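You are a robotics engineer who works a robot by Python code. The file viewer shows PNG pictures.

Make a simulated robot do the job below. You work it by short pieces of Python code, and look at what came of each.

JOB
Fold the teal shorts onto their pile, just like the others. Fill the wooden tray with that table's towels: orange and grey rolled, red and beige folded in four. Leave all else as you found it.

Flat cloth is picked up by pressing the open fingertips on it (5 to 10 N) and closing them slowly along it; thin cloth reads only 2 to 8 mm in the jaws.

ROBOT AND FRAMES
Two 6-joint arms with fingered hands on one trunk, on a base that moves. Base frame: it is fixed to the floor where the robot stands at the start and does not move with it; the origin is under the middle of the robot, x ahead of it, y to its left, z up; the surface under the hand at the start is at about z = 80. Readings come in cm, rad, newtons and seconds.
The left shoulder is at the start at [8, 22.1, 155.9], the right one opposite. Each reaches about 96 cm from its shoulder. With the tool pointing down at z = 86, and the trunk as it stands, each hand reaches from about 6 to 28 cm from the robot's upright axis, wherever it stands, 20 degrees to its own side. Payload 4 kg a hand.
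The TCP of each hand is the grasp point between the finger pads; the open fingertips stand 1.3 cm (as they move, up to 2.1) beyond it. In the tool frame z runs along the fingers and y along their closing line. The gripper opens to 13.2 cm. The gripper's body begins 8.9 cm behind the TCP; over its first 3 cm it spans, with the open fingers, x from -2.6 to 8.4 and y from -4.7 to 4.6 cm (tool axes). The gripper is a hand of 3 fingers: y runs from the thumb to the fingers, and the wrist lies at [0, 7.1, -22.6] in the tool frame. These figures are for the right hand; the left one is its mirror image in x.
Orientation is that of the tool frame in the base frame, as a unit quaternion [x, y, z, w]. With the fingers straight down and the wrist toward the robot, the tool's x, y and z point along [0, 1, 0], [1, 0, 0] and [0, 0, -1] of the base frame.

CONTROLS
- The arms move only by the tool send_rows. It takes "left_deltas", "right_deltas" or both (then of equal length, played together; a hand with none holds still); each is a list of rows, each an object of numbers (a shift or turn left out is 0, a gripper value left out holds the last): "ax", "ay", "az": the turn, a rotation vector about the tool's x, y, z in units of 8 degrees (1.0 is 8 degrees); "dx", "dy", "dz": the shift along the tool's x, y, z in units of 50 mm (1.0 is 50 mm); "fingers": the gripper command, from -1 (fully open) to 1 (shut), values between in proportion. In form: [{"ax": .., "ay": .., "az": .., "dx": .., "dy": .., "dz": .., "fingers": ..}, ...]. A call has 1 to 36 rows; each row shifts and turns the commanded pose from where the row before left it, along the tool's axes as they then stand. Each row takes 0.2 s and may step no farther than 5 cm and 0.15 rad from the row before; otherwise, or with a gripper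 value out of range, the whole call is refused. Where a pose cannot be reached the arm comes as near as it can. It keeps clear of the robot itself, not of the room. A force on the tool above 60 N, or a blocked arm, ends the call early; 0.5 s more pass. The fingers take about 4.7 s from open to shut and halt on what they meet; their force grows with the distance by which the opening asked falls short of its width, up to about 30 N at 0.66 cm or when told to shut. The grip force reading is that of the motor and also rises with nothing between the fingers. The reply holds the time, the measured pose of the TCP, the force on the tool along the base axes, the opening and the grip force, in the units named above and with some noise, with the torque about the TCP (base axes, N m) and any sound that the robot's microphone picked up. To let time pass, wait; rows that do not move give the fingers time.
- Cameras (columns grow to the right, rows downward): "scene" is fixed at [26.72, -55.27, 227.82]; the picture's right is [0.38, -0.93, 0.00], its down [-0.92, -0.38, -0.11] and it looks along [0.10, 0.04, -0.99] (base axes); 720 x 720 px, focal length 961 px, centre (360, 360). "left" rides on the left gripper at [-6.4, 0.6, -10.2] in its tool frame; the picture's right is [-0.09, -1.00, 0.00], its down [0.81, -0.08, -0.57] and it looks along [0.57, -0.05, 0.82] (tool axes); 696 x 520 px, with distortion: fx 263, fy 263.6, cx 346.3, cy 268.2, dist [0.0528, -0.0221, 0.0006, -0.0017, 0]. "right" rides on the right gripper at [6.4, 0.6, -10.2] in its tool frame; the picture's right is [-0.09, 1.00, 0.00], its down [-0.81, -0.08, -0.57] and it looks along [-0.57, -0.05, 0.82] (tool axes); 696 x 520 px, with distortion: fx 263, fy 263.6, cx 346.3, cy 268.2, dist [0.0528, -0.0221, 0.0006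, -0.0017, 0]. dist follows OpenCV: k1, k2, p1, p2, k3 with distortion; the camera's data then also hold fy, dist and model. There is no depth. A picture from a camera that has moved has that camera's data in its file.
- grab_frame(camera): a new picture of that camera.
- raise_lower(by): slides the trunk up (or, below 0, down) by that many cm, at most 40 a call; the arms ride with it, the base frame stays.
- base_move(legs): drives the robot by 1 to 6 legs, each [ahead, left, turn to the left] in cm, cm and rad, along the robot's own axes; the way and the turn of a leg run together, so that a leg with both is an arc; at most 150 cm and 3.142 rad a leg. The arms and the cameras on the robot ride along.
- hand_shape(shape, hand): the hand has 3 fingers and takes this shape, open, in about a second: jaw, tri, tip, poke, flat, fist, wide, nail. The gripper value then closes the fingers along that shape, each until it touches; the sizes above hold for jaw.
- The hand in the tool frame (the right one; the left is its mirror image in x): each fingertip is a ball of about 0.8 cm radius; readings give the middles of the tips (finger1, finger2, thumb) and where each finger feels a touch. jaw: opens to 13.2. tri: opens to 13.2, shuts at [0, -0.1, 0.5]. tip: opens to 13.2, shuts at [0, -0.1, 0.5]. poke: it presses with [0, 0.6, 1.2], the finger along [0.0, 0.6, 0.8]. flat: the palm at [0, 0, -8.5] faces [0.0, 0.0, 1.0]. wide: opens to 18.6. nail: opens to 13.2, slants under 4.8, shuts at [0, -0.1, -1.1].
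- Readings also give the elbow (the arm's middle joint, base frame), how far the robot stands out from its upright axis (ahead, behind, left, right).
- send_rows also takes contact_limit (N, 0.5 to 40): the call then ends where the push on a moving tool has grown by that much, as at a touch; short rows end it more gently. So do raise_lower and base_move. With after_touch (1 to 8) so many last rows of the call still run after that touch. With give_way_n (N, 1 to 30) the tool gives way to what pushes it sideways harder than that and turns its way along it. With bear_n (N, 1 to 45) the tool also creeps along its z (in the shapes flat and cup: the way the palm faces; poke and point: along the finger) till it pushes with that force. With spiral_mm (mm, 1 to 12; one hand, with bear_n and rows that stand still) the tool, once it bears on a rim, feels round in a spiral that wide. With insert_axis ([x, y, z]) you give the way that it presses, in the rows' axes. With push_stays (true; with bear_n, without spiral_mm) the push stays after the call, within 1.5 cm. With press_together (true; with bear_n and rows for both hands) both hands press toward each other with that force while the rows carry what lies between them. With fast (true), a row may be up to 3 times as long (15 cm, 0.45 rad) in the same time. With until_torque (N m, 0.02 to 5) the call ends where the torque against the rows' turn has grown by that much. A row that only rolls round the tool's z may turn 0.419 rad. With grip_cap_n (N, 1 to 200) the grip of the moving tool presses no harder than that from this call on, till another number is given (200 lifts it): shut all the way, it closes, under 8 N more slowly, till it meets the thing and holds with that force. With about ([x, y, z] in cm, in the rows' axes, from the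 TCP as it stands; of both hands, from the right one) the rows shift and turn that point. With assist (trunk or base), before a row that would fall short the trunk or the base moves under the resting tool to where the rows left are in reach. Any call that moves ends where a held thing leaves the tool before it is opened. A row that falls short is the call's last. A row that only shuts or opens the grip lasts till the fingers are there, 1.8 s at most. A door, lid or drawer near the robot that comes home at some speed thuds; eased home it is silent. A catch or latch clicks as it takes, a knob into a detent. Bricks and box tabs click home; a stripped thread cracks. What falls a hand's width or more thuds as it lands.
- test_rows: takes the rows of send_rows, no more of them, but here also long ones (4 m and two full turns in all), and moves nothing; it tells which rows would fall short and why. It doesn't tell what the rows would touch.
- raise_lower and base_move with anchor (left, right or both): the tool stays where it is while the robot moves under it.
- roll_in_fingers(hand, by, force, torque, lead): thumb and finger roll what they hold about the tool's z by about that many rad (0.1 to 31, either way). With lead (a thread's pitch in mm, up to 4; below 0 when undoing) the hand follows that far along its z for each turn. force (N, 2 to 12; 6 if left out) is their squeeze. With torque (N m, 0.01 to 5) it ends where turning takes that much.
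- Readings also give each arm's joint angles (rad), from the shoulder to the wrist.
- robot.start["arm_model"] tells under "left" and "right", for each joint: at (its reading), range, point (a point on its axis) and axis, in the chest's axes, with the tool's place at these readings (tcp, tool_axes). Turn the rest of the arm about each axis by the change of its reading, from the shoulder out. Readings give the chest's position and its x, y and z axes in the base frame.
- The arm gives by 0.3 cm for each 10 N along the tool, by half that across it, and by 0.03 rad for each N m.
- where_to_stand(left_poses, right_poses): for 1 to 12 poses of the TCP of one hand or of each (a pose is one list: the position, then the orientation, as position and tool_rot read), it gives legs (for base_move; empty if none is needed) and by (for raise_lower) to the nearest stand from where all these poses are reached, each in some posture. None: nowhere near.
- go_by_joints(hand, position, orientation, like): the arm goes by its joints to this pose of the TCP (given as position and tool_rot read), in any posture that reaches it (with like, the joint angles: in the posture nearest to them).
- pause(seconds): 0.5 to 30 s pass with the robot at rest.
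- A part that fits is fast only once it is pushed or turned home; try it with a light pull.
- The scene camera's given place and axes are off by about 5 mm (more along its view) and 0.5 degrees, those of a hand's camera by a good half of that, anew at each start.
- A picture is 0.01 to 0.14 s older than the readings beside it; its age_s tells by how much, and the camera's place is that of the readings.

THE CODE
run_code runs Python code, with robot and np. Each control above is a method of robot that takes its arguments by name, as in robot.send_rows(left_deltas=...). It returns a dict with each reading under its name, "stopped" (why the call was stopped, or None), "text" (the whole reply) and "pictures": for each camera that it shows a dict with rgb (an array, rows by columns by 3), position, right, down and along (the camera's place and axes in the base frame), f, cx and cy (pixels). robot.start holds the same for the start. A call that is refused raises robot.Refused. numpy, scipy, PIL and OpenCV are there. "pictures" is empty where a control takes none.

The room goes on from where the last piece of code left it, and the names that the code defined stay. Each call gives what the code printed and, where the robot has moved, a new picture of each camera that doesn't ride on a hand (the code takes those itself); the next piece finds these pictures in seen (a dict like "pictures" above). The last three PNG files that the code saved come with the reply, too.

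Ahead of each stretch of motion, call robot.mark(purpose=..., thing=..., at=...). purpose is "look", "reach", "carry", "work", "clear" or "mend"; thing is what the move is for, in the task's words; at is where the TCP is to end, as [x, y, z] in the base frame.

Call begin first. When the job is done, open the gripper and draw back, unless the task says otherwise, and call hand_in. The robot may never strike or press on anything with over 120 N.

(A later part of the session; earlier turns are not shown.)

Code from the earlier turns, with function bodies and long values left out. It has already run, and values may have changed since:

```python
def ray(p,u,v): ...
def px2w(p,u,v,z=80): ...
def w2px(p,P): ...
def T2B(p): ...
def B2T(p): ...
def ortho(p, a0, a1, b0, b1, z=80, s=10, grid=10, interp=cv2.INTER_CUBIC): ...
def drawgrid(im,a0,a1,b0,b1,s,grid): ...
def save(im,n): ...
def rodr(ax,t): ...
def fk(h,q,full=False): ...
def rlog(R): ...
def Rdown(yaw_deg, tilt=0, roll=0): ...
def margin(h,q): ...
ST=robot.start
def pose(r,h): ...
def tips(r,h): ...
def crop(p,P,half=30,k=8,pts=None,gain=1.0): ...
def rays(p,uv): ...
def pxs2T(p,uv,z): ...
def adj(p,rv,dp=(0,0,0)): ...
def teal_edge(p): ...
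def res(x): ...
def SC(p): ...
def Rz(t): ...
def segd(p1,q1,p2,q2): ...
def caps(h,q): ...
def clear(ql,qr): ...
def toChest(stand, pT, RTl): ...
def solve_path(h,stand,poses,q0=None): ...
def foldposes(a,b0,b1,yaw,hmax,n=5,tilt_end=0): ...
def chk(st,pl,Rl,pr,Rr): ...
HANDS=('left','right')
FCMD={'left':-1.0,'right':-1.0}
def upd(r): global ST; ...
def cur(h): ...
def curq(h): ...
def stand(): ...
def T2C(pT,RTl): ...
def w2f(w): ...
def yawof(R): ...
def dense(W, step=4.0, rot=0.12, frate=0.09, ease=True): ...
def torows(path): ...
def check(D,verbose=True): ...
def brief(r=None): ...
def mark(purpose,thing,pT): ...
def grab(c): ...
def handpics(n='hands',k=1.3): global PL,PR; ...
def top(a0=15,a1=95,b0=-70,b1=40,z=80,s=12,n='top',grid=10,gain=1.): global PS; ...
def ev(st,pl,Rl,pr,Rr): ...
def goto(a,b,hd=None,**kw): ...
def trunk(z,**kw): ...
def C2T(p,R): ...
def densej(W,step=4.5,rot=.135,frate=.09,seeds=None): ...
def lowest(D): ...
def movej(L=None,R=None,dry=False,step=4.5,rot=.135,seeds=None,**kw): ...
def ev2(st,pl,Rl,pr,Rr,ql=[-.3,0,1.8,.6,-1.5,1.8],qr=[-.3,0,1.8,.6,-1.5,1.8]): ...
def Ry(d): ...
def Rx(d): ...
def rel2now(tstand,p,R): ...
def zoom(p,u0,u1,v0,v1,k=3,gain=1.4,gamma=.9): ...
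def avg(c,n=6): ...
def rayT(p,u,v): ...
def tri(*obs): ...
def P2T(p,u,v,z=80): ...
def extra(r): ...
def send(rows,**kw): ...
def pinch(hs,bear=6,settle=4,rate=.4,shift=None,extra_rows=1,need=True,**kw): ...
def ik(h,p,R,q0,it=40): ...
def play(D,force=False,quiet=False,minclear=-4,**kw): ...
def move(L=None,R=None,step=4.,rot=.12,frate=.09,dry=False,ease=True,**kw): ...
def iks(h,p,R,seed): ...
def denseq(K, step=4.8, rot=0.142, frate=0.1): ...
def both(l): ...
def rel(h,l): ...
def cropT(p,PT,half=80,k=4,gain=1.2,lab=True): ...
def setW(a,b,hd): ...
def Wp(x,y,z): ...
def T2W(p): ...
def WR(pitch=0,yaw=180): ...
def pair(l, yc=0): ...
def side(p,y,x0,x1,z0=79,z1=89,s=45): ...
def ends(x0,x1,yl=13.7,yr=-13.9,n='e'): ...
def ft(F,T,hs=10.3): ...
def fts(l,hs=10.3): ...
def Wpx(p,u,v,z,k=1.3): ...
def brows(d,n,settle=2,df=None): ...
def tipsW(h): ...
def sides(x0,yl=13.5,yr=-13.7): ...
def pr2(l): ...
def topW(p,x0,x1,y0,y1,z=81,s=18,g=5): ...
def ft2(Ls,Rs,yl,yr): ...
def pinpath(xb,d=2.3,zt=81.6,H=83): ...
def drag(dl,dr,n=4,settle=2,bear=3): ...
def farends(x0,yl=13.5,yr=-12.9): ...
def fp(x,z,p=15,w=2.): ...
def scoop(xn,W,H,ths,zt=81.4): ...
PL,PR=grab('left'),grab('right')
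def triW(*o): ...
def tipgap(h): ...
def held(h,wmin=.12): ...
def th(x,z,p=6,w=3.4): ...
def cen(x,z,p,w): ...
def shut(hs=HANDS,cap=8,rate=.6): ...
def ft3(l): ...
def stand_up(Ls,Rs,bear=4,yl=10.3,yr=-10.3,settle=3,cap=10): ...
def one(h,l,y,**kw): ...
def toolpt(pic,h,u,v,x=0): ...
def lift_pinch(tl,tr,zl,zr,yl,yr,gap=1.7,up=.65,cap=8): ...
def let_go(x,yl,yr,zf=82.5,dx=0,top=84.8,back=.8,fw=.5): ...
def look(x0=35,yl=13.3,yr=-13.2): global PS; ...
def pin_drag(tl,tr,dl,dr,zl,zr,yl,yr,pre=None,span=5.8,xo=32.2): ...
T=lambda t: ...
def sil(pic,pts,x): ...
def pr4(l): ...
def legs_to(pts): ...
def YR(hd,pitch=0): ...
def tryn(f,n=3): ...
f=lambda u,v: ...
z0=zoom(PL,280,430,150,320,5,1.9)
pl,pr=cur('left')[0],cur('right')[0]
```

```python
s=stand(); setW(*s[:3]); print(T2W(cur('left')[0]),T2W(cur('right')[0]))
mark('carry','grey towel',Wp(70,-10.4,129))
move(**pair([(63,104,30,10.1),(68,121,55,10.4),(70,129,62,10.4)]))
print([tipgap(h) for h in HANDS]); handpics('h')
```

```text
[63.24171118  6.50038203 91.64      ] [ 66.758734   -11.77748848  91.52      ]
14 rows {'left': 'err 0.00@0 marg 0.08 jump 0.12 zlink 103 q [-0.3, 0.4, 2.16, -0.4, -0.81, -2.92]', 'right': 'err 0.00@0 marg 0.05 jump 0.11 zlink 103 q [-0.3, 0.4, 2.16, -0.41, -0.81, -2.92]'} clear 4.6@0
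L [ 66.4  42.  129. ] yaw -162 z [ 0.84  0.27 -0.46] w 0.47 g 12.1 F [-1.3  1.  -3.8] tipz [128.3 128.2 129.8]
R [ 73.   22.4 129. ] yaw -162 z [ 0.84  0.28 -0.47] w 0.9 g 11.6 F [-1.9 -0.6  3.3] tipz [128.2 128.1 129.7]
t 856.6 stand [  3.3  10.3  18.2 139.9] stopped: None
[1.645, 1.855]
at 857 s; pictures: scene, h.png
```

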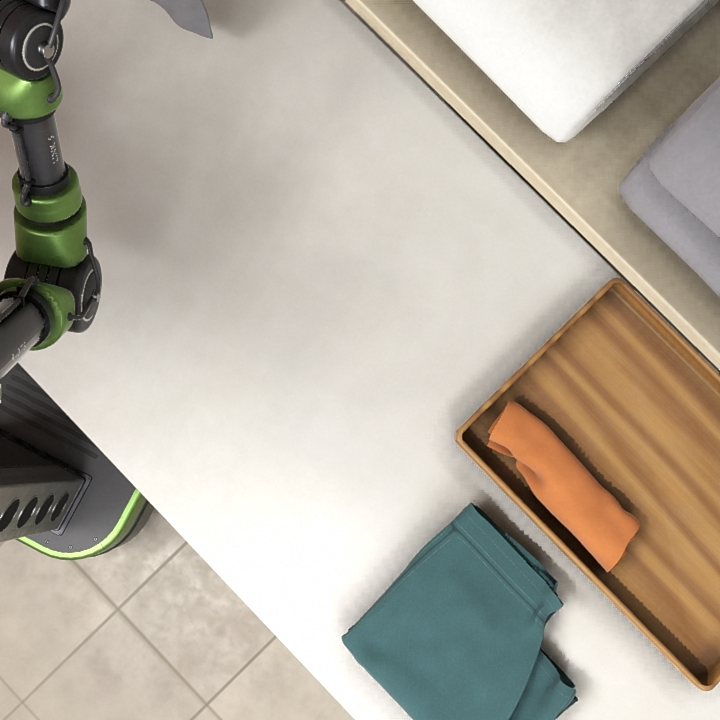

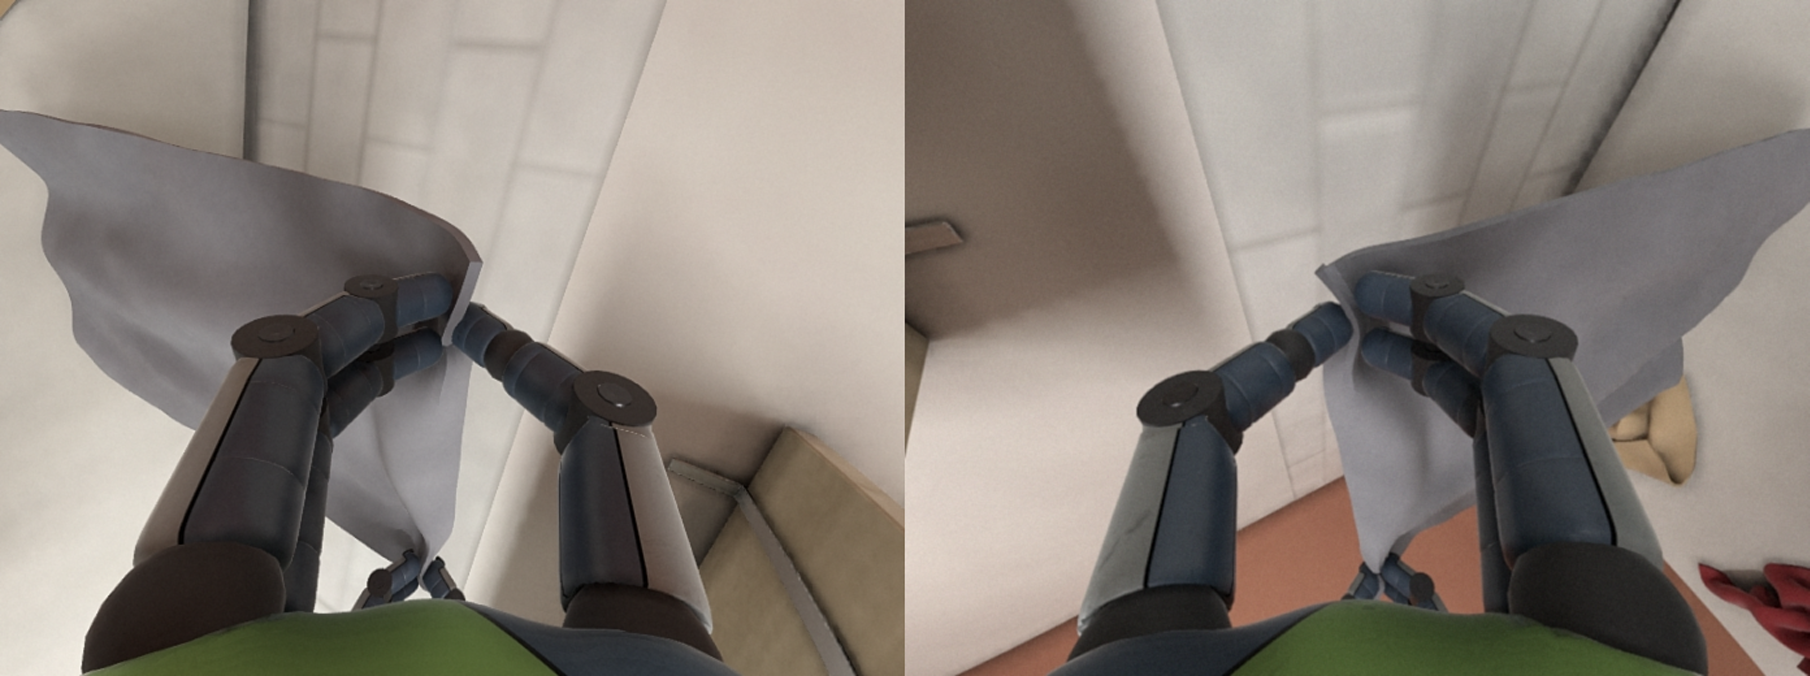

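```python
mark('carry','grey towel',[52.4,-24,129])
legs_to([(-17.6,-13.5,0)])
s=stand(); setW(-17.6,-13.5,0); print(T2W(cur('left')[0]),T2W(cur('right')[0]))
PS=grab('scene'); handpics('h')
print(tri((PL,0,0),(PR,0,0)) if False else '')
lay=[(73,125,60,10.45),(71,119.5,58,10.45),(61,115,52,10.45),(52,110,44,10.45),(37,95,26,10.45),(29.5,87,10,10.45),(26.5,83.5,0,10.45)]
D=move(**pair(lay),dry=True)
```

```text
L [ 52.3  -2.8 129. ] yaw -180 z [ 0.89 -0.   -0.46] w 0.47 g 11.5 F [-0.8  0.9 -3. ] tipz [128.3 128.1 129.7]
R [ 52.5 -23.5 129. ] yaw 180 z [ 0.88  0.01 -0.47] w 0.9 g 11.9 F [-1.6  0.2  3.5] tipz [128.1 128.1 129.7]
t 859.6 stand [-17.1 -13.6   0.  139.9] stopped: None
[ 69.92887858  10.68465508 128.99      ] [ 70.14213963 -10.03358374 128.96      ]

20 rows {'left': 'err 0.00@0 marg 0.09 jump 0.10 zlink 102 q [-0.82, -0.6, 2.26, -0.53, -1.19, -2.24]', 'right': 'err 0.00@0 marg 0.08 jump 0.10 zlink 102 q [-0.8, -0.62, 2.27, -0.53, -1.18, -2.25]'} clear 7.9@0
every row is in reach
at 860 s; pictures: scene, h.png
```

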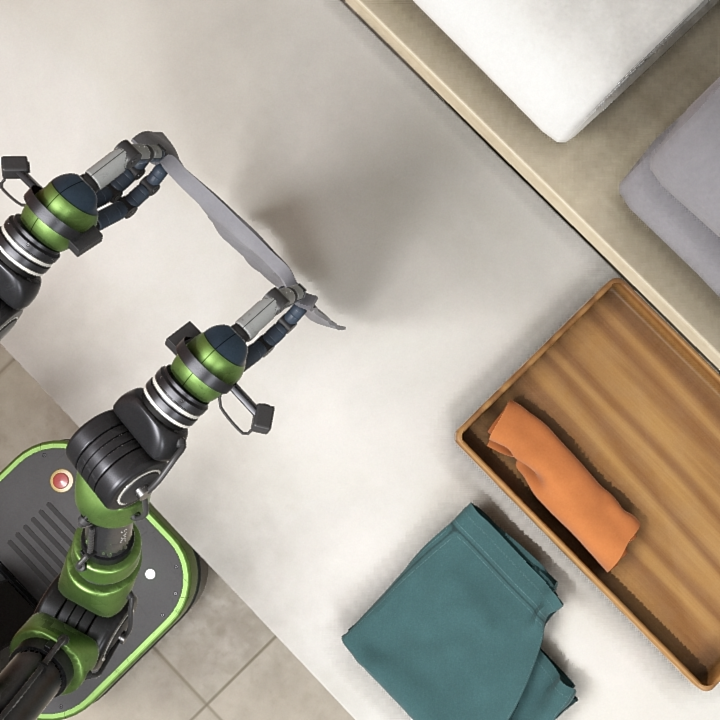

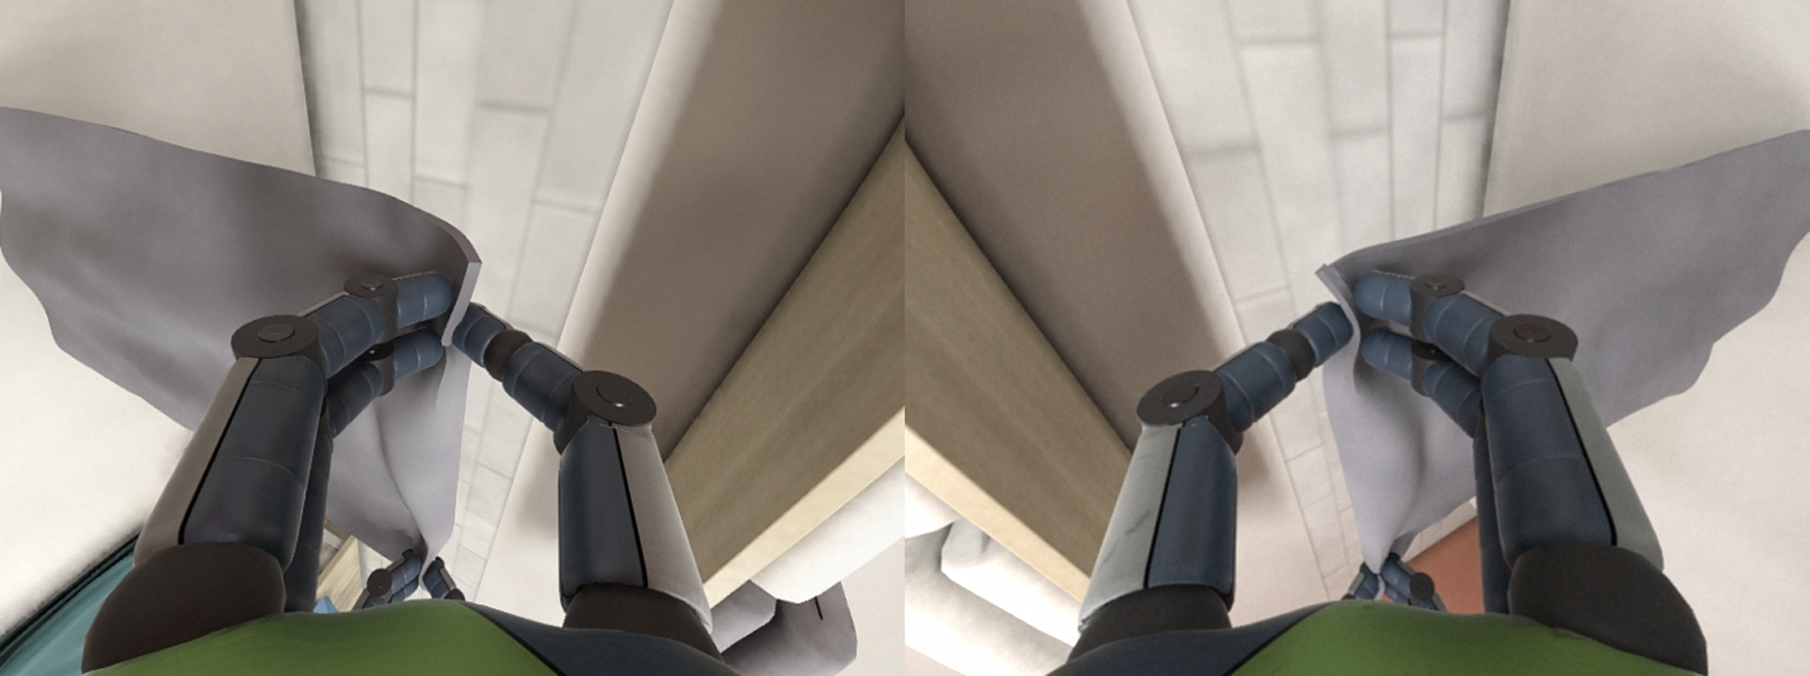

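```python
for z in (82,84,86,88,90): print(z,T2W(P2T(PS,345,327,z)))
mark('work','grey towel',Wp(26.5,-10.45,83.5))
move(**pair([(73,126,60,10.45),(71,120.5,58,10.45),(61,115.5,52,10.45)],yc=.3),step=3.5)
handpics('h'); PS=grab('scene'); save(topW(PS,30,85,-22,22,80.3,14,5),'t')
```

```text
82 [ 75.7 -11.   82. ]
84 [ 75.6 -11.2  84. ]
86 [ 75.4 -11.4  86. ]
88 [ 75.2 -11.6  88. ]
90 [ 75.1 -11.8  90. ]
9 rows {'left': 'err 0.00@0 marg 0.09 jump 0.07 zlink 103 q [-0.37, 0.05, 2.3, -0.52, -0.81, -2.78]', 'right': 'err 0.00@0 marg 0.09 jump 0.07 zlink 103 q [-0.36, 0.04, 2.3, -0.52, -0.81, -2.78]'} clear 7.9@0
L [ 43.4  -2.8 115.5] yaw -180 z [ 0.79 -0.   -0.62] w 0.43 g 12.6 F [-0.1  0.3 -2.8] tipz [114.8 114.7 116.1]
R [ 43.3 -23.7 115.5] yaw -180 z [ 0.79 -0.   -0.62] w 0.9 g 12.0 F [-1.7  0.7  3.6] tipz [114.7 114.7 116.1]
t 862.8 stand [-17.1 -13.6   0.  139.9] stopped: None
at 864 s; pictures: scene, h.png, t.png
```

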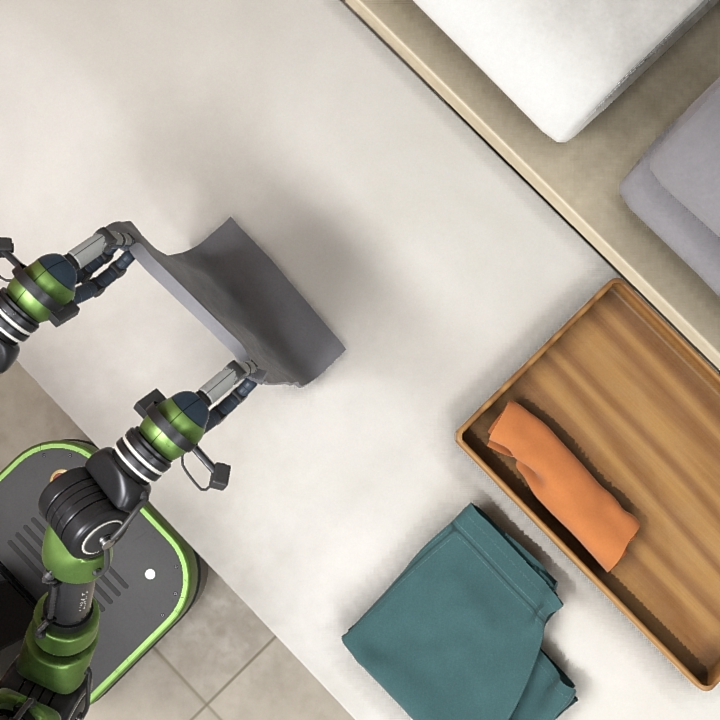

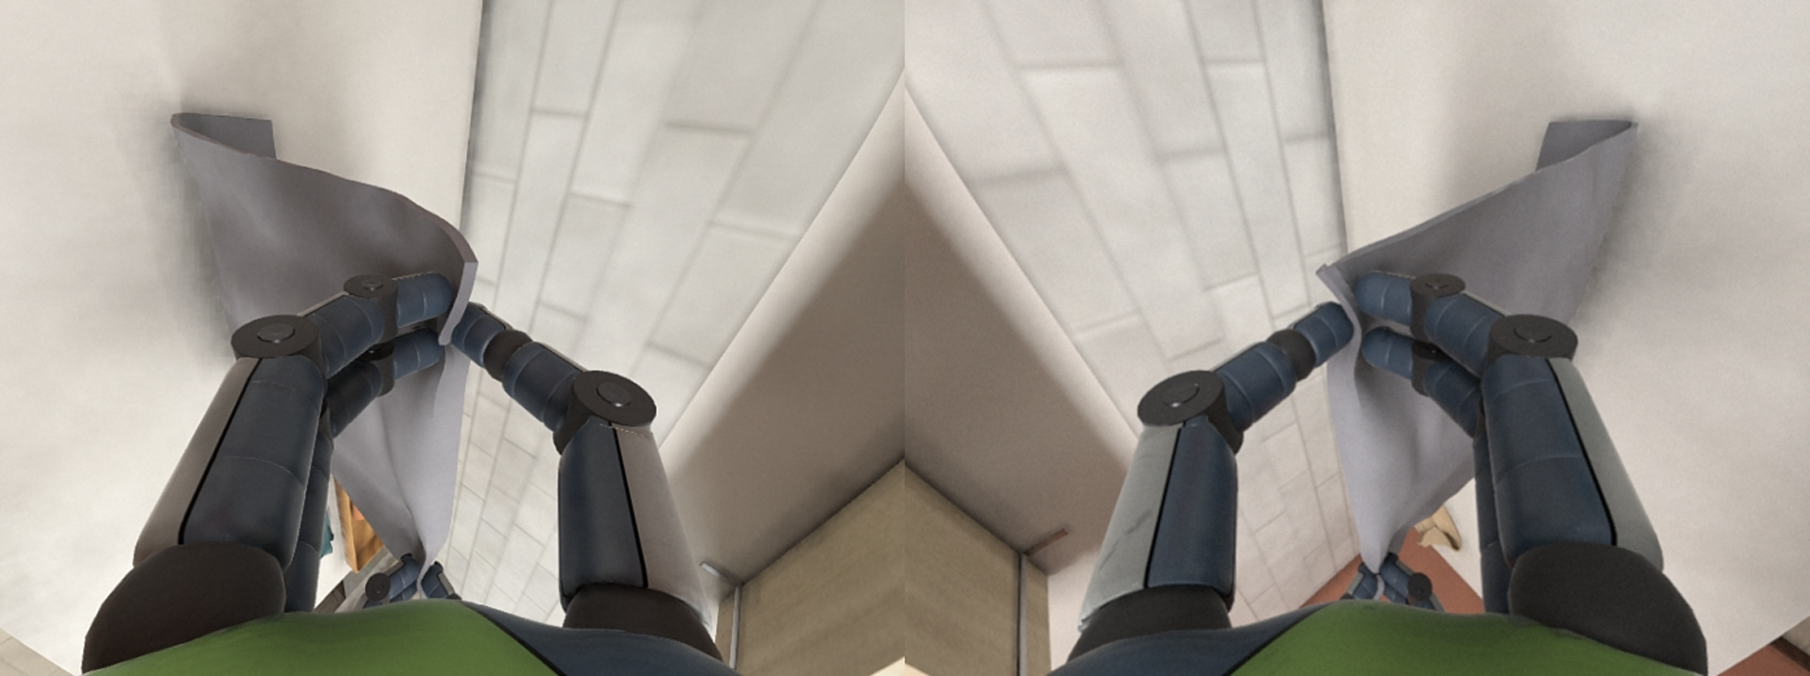

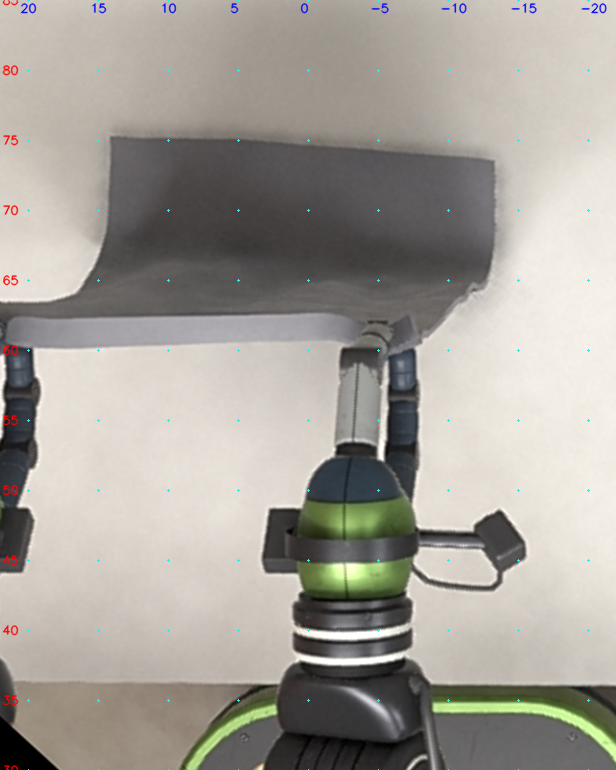

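```python
move(**pair([(52,110,44,10.45),(37,95,26,10.45),(29.5,87,10,10.45),(25.5,83,0,10.45)],yc=.1),step=3.5)
handpics('h'); PS=grab('scene'); save(topW(PS,20,80,-22,22,80.3,14,5),'t')
```

```text
16 rows {'left': 'err 0.00@0 marg 0.09 jump 0.08 zlink 102 q [-0.86, -0.62, 2.26, -0.55, -1.19, -2.19]', 'right': 'err 0.00@0 marg 0.09 jump 0.08 zlink 102 q [-0.85, -0.63, 2.26, -0.55, -1.18, -2.19]'} clear 7.9@14
L [ 8.  -3.  82.9] yaw -180 z [ 0. -0. -1.] w 0.43 g 11.7 F [ 0.9  0.2 -0.1] tipz [82.5 82.4 82.7]
R [  8.  -23.8  82.9] yaw 180 z [ 0.01 -0.   -1.  ] w 0.86 g 12.2 F [-0.1  0.4  1.3] tipz [82.5 82.5 82.7]
t 869.4 stand [-17.1 -13.6   0.  139.9] stopped: None
at 869 s; pictures: scene, h.png, t.png
```

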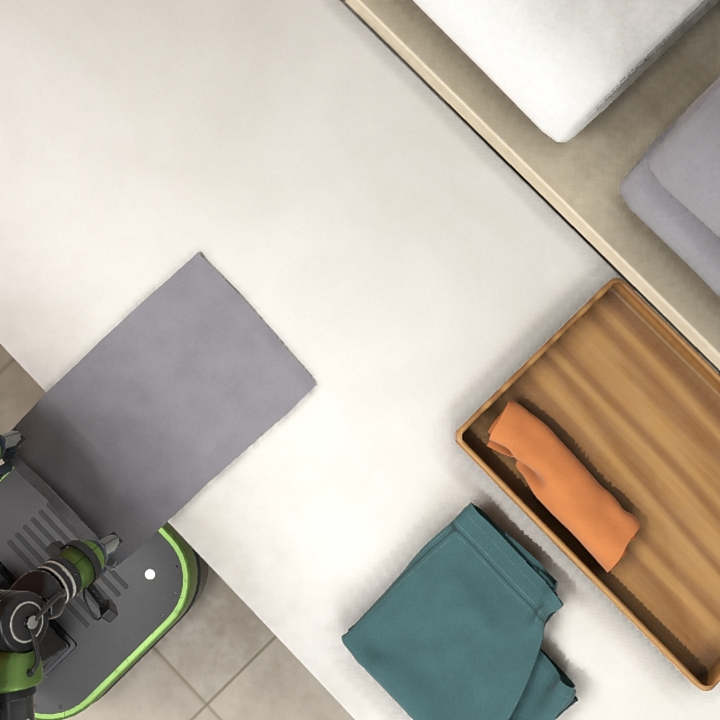

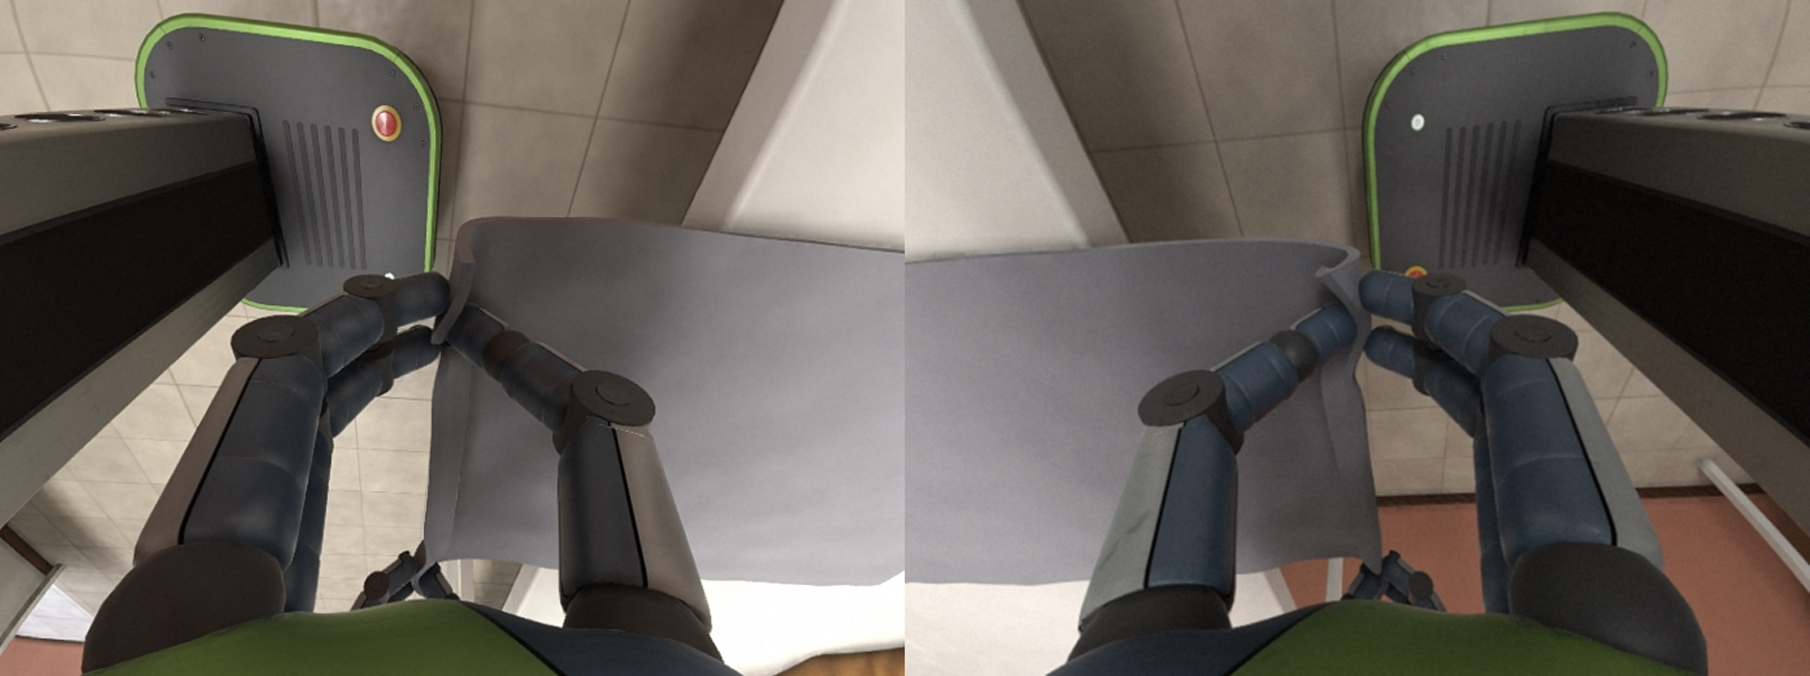

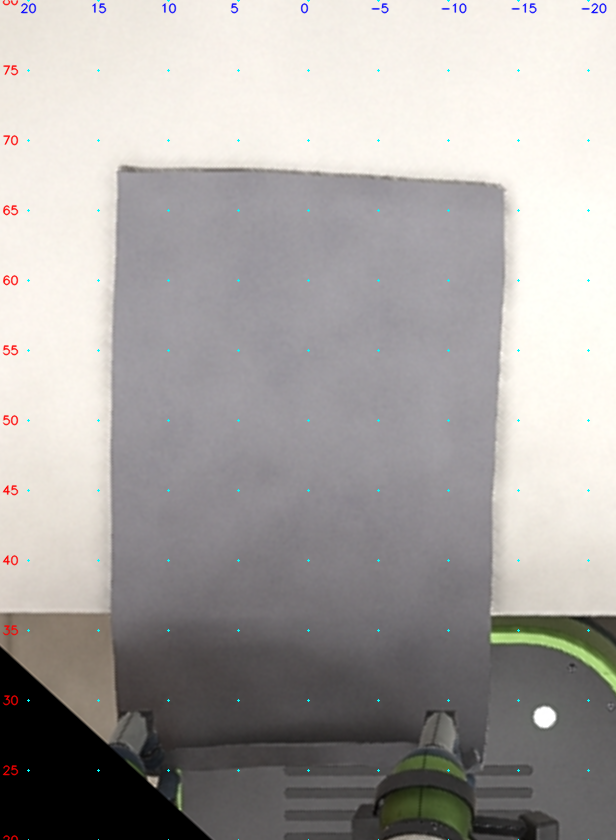

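```python
mark('clear','grey towel',Wp(62.5,-10.5,87))
move(**pair([(26.5,80,0,10.4),(27,79,0,10.4,2.5),(26.5,86,0,10.4,4.5),(40,90,0,10.4,6.4),(58,89,-2,10.35),(62.5,86.5,-2,10.3)],yc=-.2),step=[2.5,2.5,3.5,4.5,4.5,3])
handpics('h'); PS=grab('scene'); save(np.hstack([topW(p,54,74,-18,18,80.3,16,2) for p in (PS,PL,PR)]),'t')
```

```text
23 rows {'left': 'err 0.01@1 marg 0.12 jump 0.14 zlink 102 q [-0.25, 0.32, 1.47, -0.17, -1.15, -2.88]', 'right': 'err 0.01@0 marg 0.11 jump 0.14 zlink 102 q [-0.23, 0.31, 1.48, -0.15, -1.15, -2.89]'} clear 7.6@23
L [44.9 -3.5 86.5] yaw 180 z [-0.04  0.   -1.  ] w 6.32 g 0.1 F [ 0.5  0.2 -0.2] tipz [86.2 86.2 85.9]
R [ 44.9 -24.   86.4] yaw 180 z [-0.04  0.01 -1.  ] w 6.32 g 0.1 F [-0.3 -0.1  1.1] tipz [86.  86.  85.8]
t 875.5 stand [-17.1 -13.6   0.  139.9] stopped: None
at 876 s; pictures: scene, h.png, t.png
```

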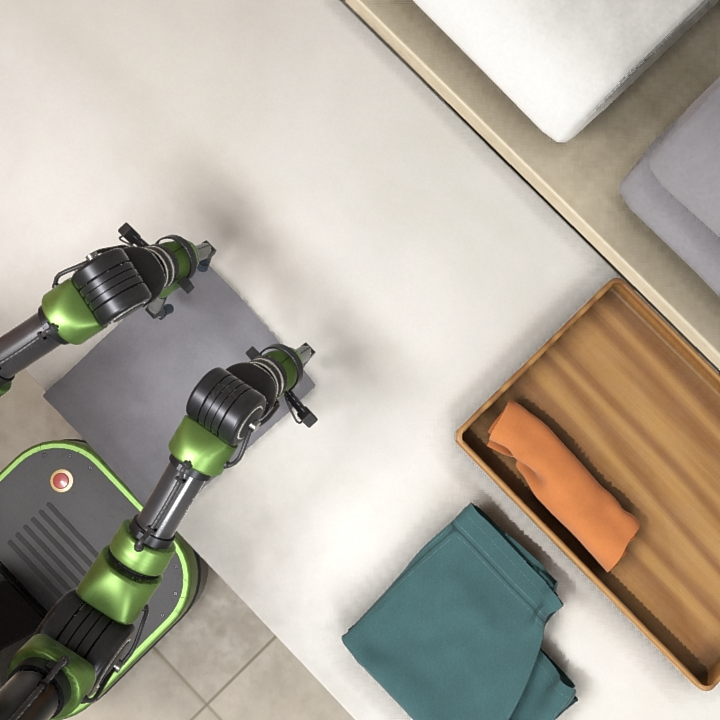

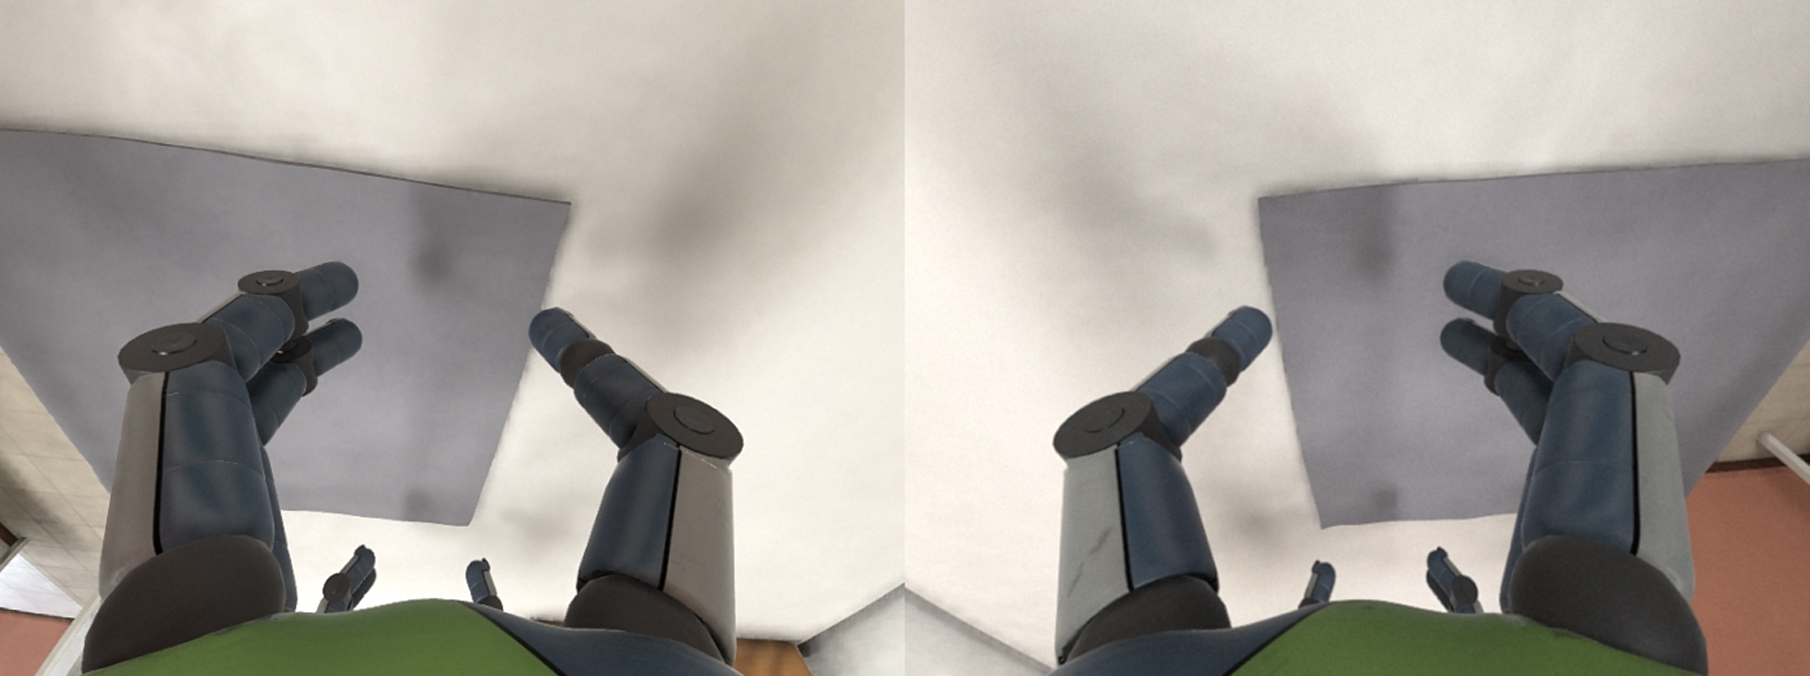

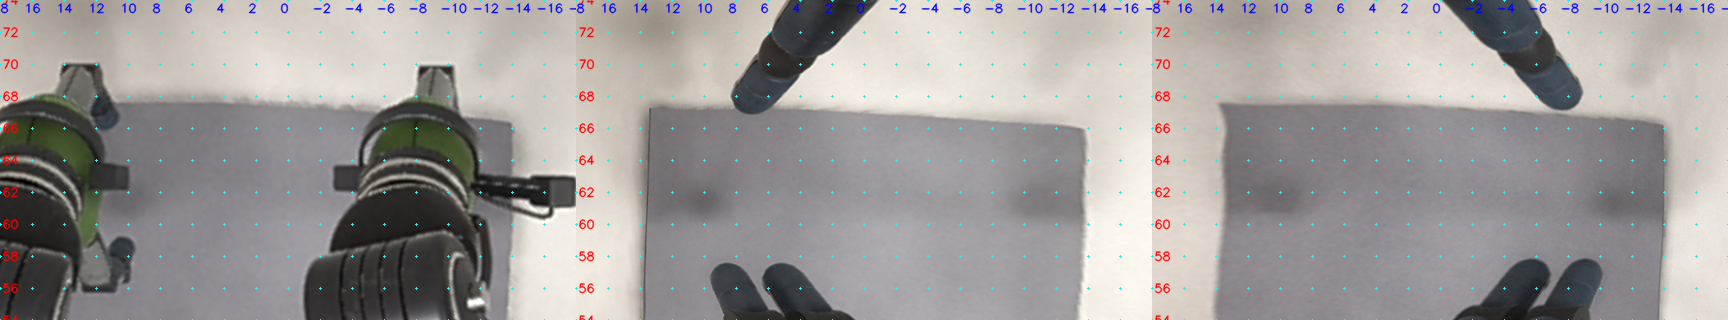

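```python
mark('reach','grey towel',Wp(61.7,-10.5,81.7))
move(L=[(Wp(62.55,10.0,83.4),WR(-1,178)),(Wp(62.55,10.0,81.9),)],R=[(Wp(61.7,-10.5,83.4),WR(-1,178)),(Wp(61.7,-10.5,81.9),)],step=1.8,quiet=True)
print(tipsW('left'),tipsW('right')); handpics('h0')
tryn(lambda: pinch(['left','right'],bear=7,settle=3,grip_cap_n=12,need=False)); print(tipgap('left'),tipgap('right'))
handpics('h'); save(np.hstack([side(PL,13.4,55,70),side(PR,-13.9,55,70)]),'e')
```

```text
[[58.7 11.4 81.5]
 [58.5  9.  81.5]
 [66.6  9.8 81.5]] [[ 57.7 -11.6  81.5]
 [ 57.9  -9.2  81.5]
 [ 65.8 -10.7  81.5]]
L [44.9 -3.5 81.4] yaw 178 z [-0.01  0.   -1.  ] w 1.05 g 12.2 F [0.2 0.3 8.1] tipz [81.2 81.1 81.2]
R [ 44.1 -24.   81.5] yaw 178 z [-0.02 -0.   -1.  ] w 1.29 g 11.4 F [ 0.  -0.1  6.7] tipz [81.2 81.1 81.3]
t 886.5 stand [-17.1 -13.6   0.  139.9] stopped: None
1.75 2.095
at 887 s; pictures: scene, h0.png, h.png, e.png
```

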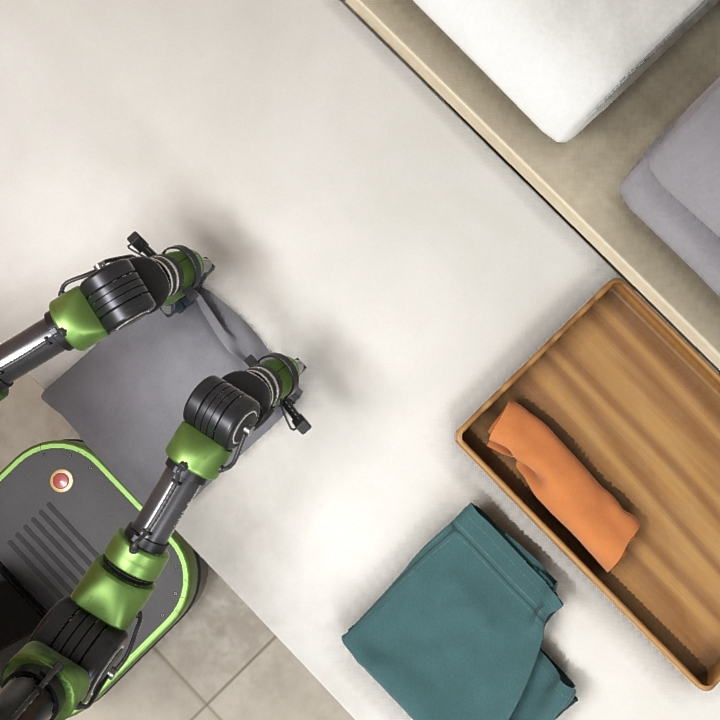

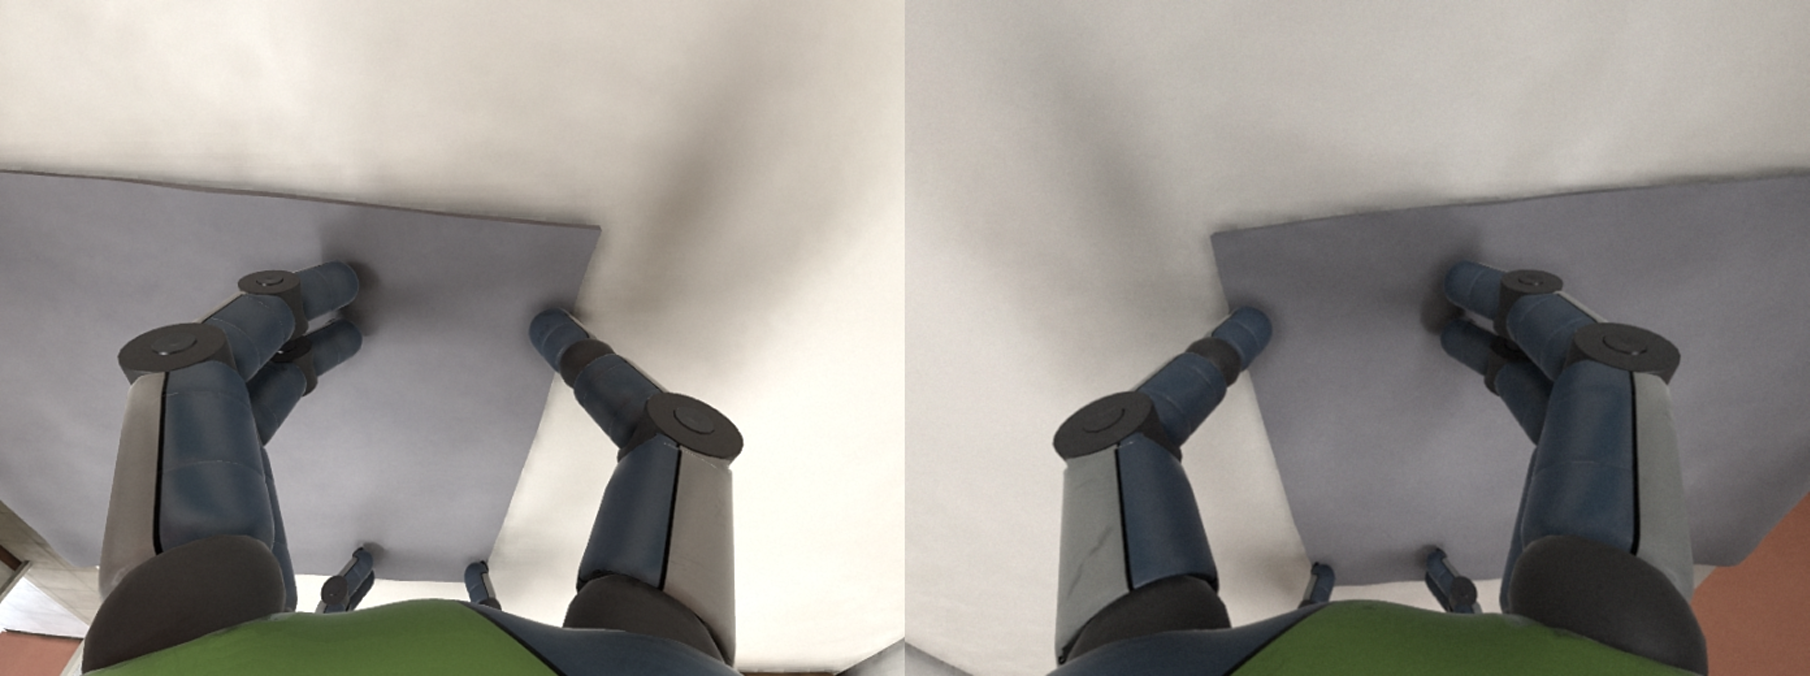

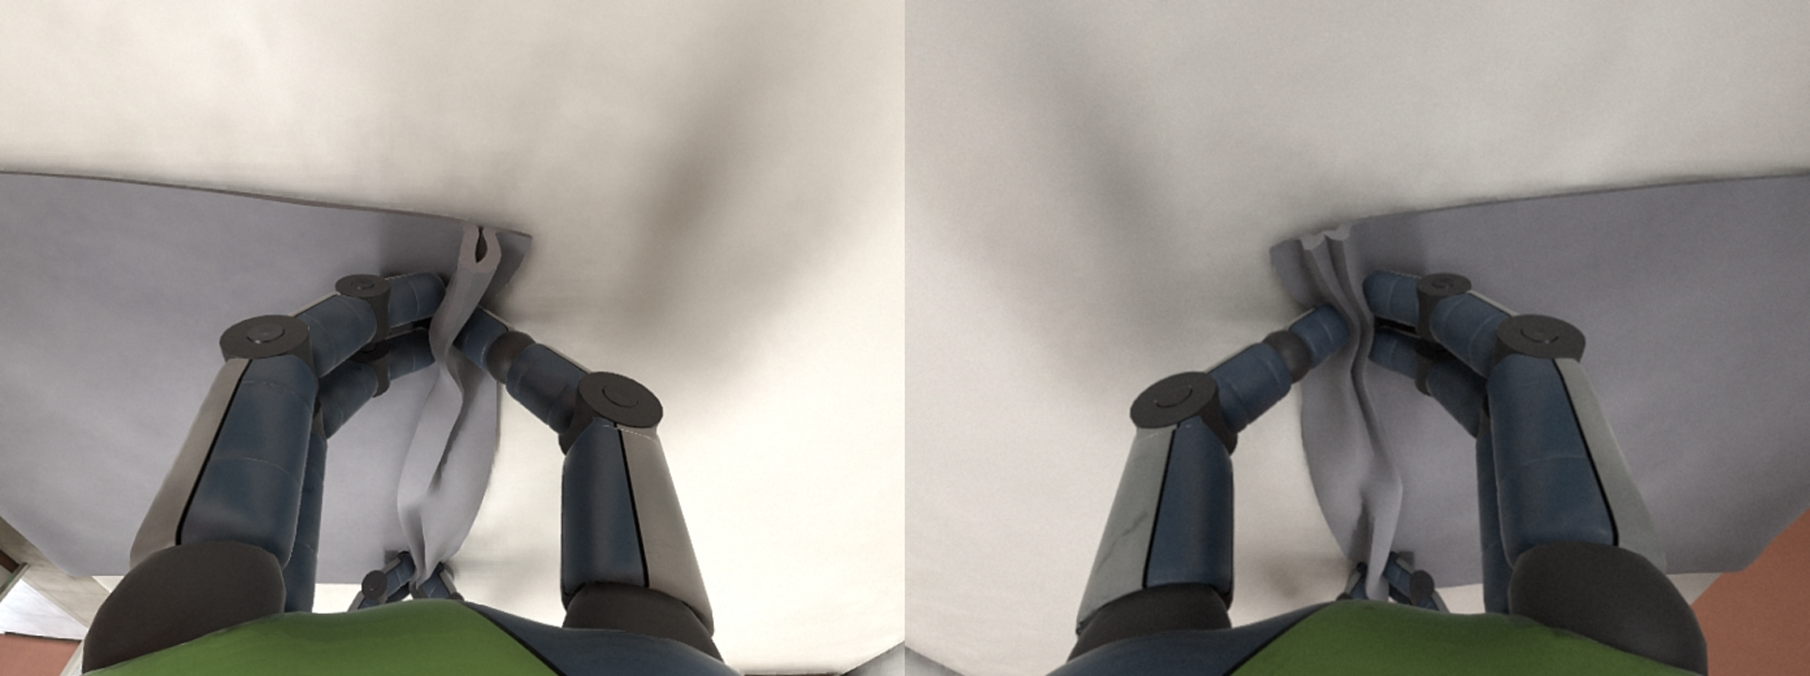

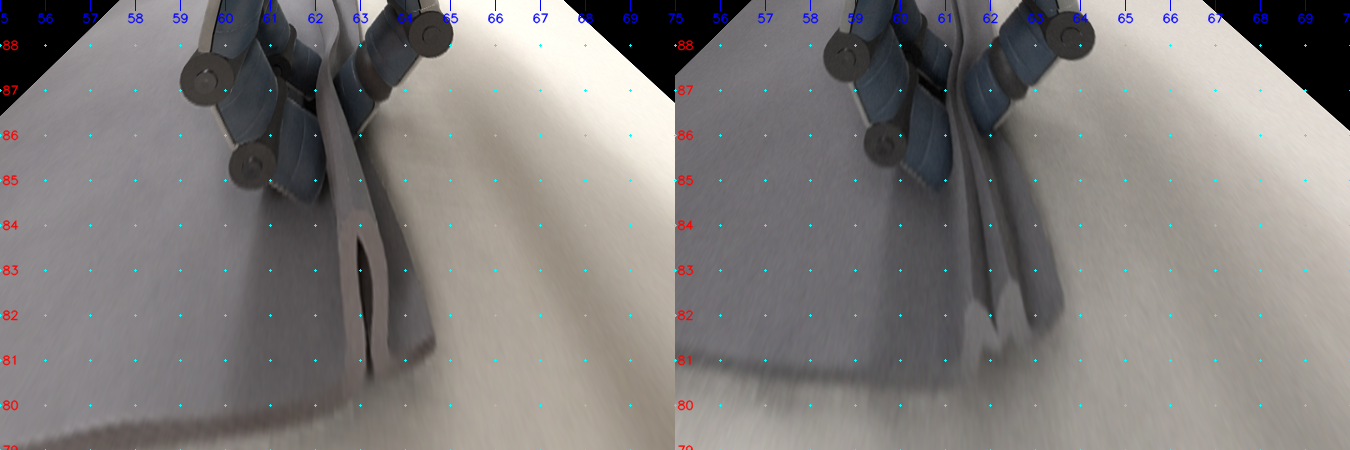

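```python
mark('mend','grey towel',Wp(61.7,-10.5,81.5))
rows={'right':[dict(fingers=float(w2f(w))) for w in (1.2,1.8,2.4,3.0,3.6,4.2,4.8,4.8)]}
r=tryn(lambda: send(rows,bear_n=6)); brief(r)
handpics('h'); save(np.hstack([side(PL,13.4,55,70),side(PR,-13.9,55,70)]),'e')
```

```text
L [44.9 -3.6 81.4] yaw 178 z [-0.01  0.   -1.  ] w 1.05 g 12.4 F [0.6 0.1 7.5] tipz [81.2 81.1 81.2]
R [ 44.1 -24.   81.6] yaw 178 z [-0.02 -0.   -1.  ] w 3.04 g 1.0 F [-1.2  0.   7.2] tipz [81.2 81.2 81.2]
t 889.6 stand [-17.1 -13.6   0.  139.9] stopped: None
at 890 s; pictures: scene, h.png, e.png
```

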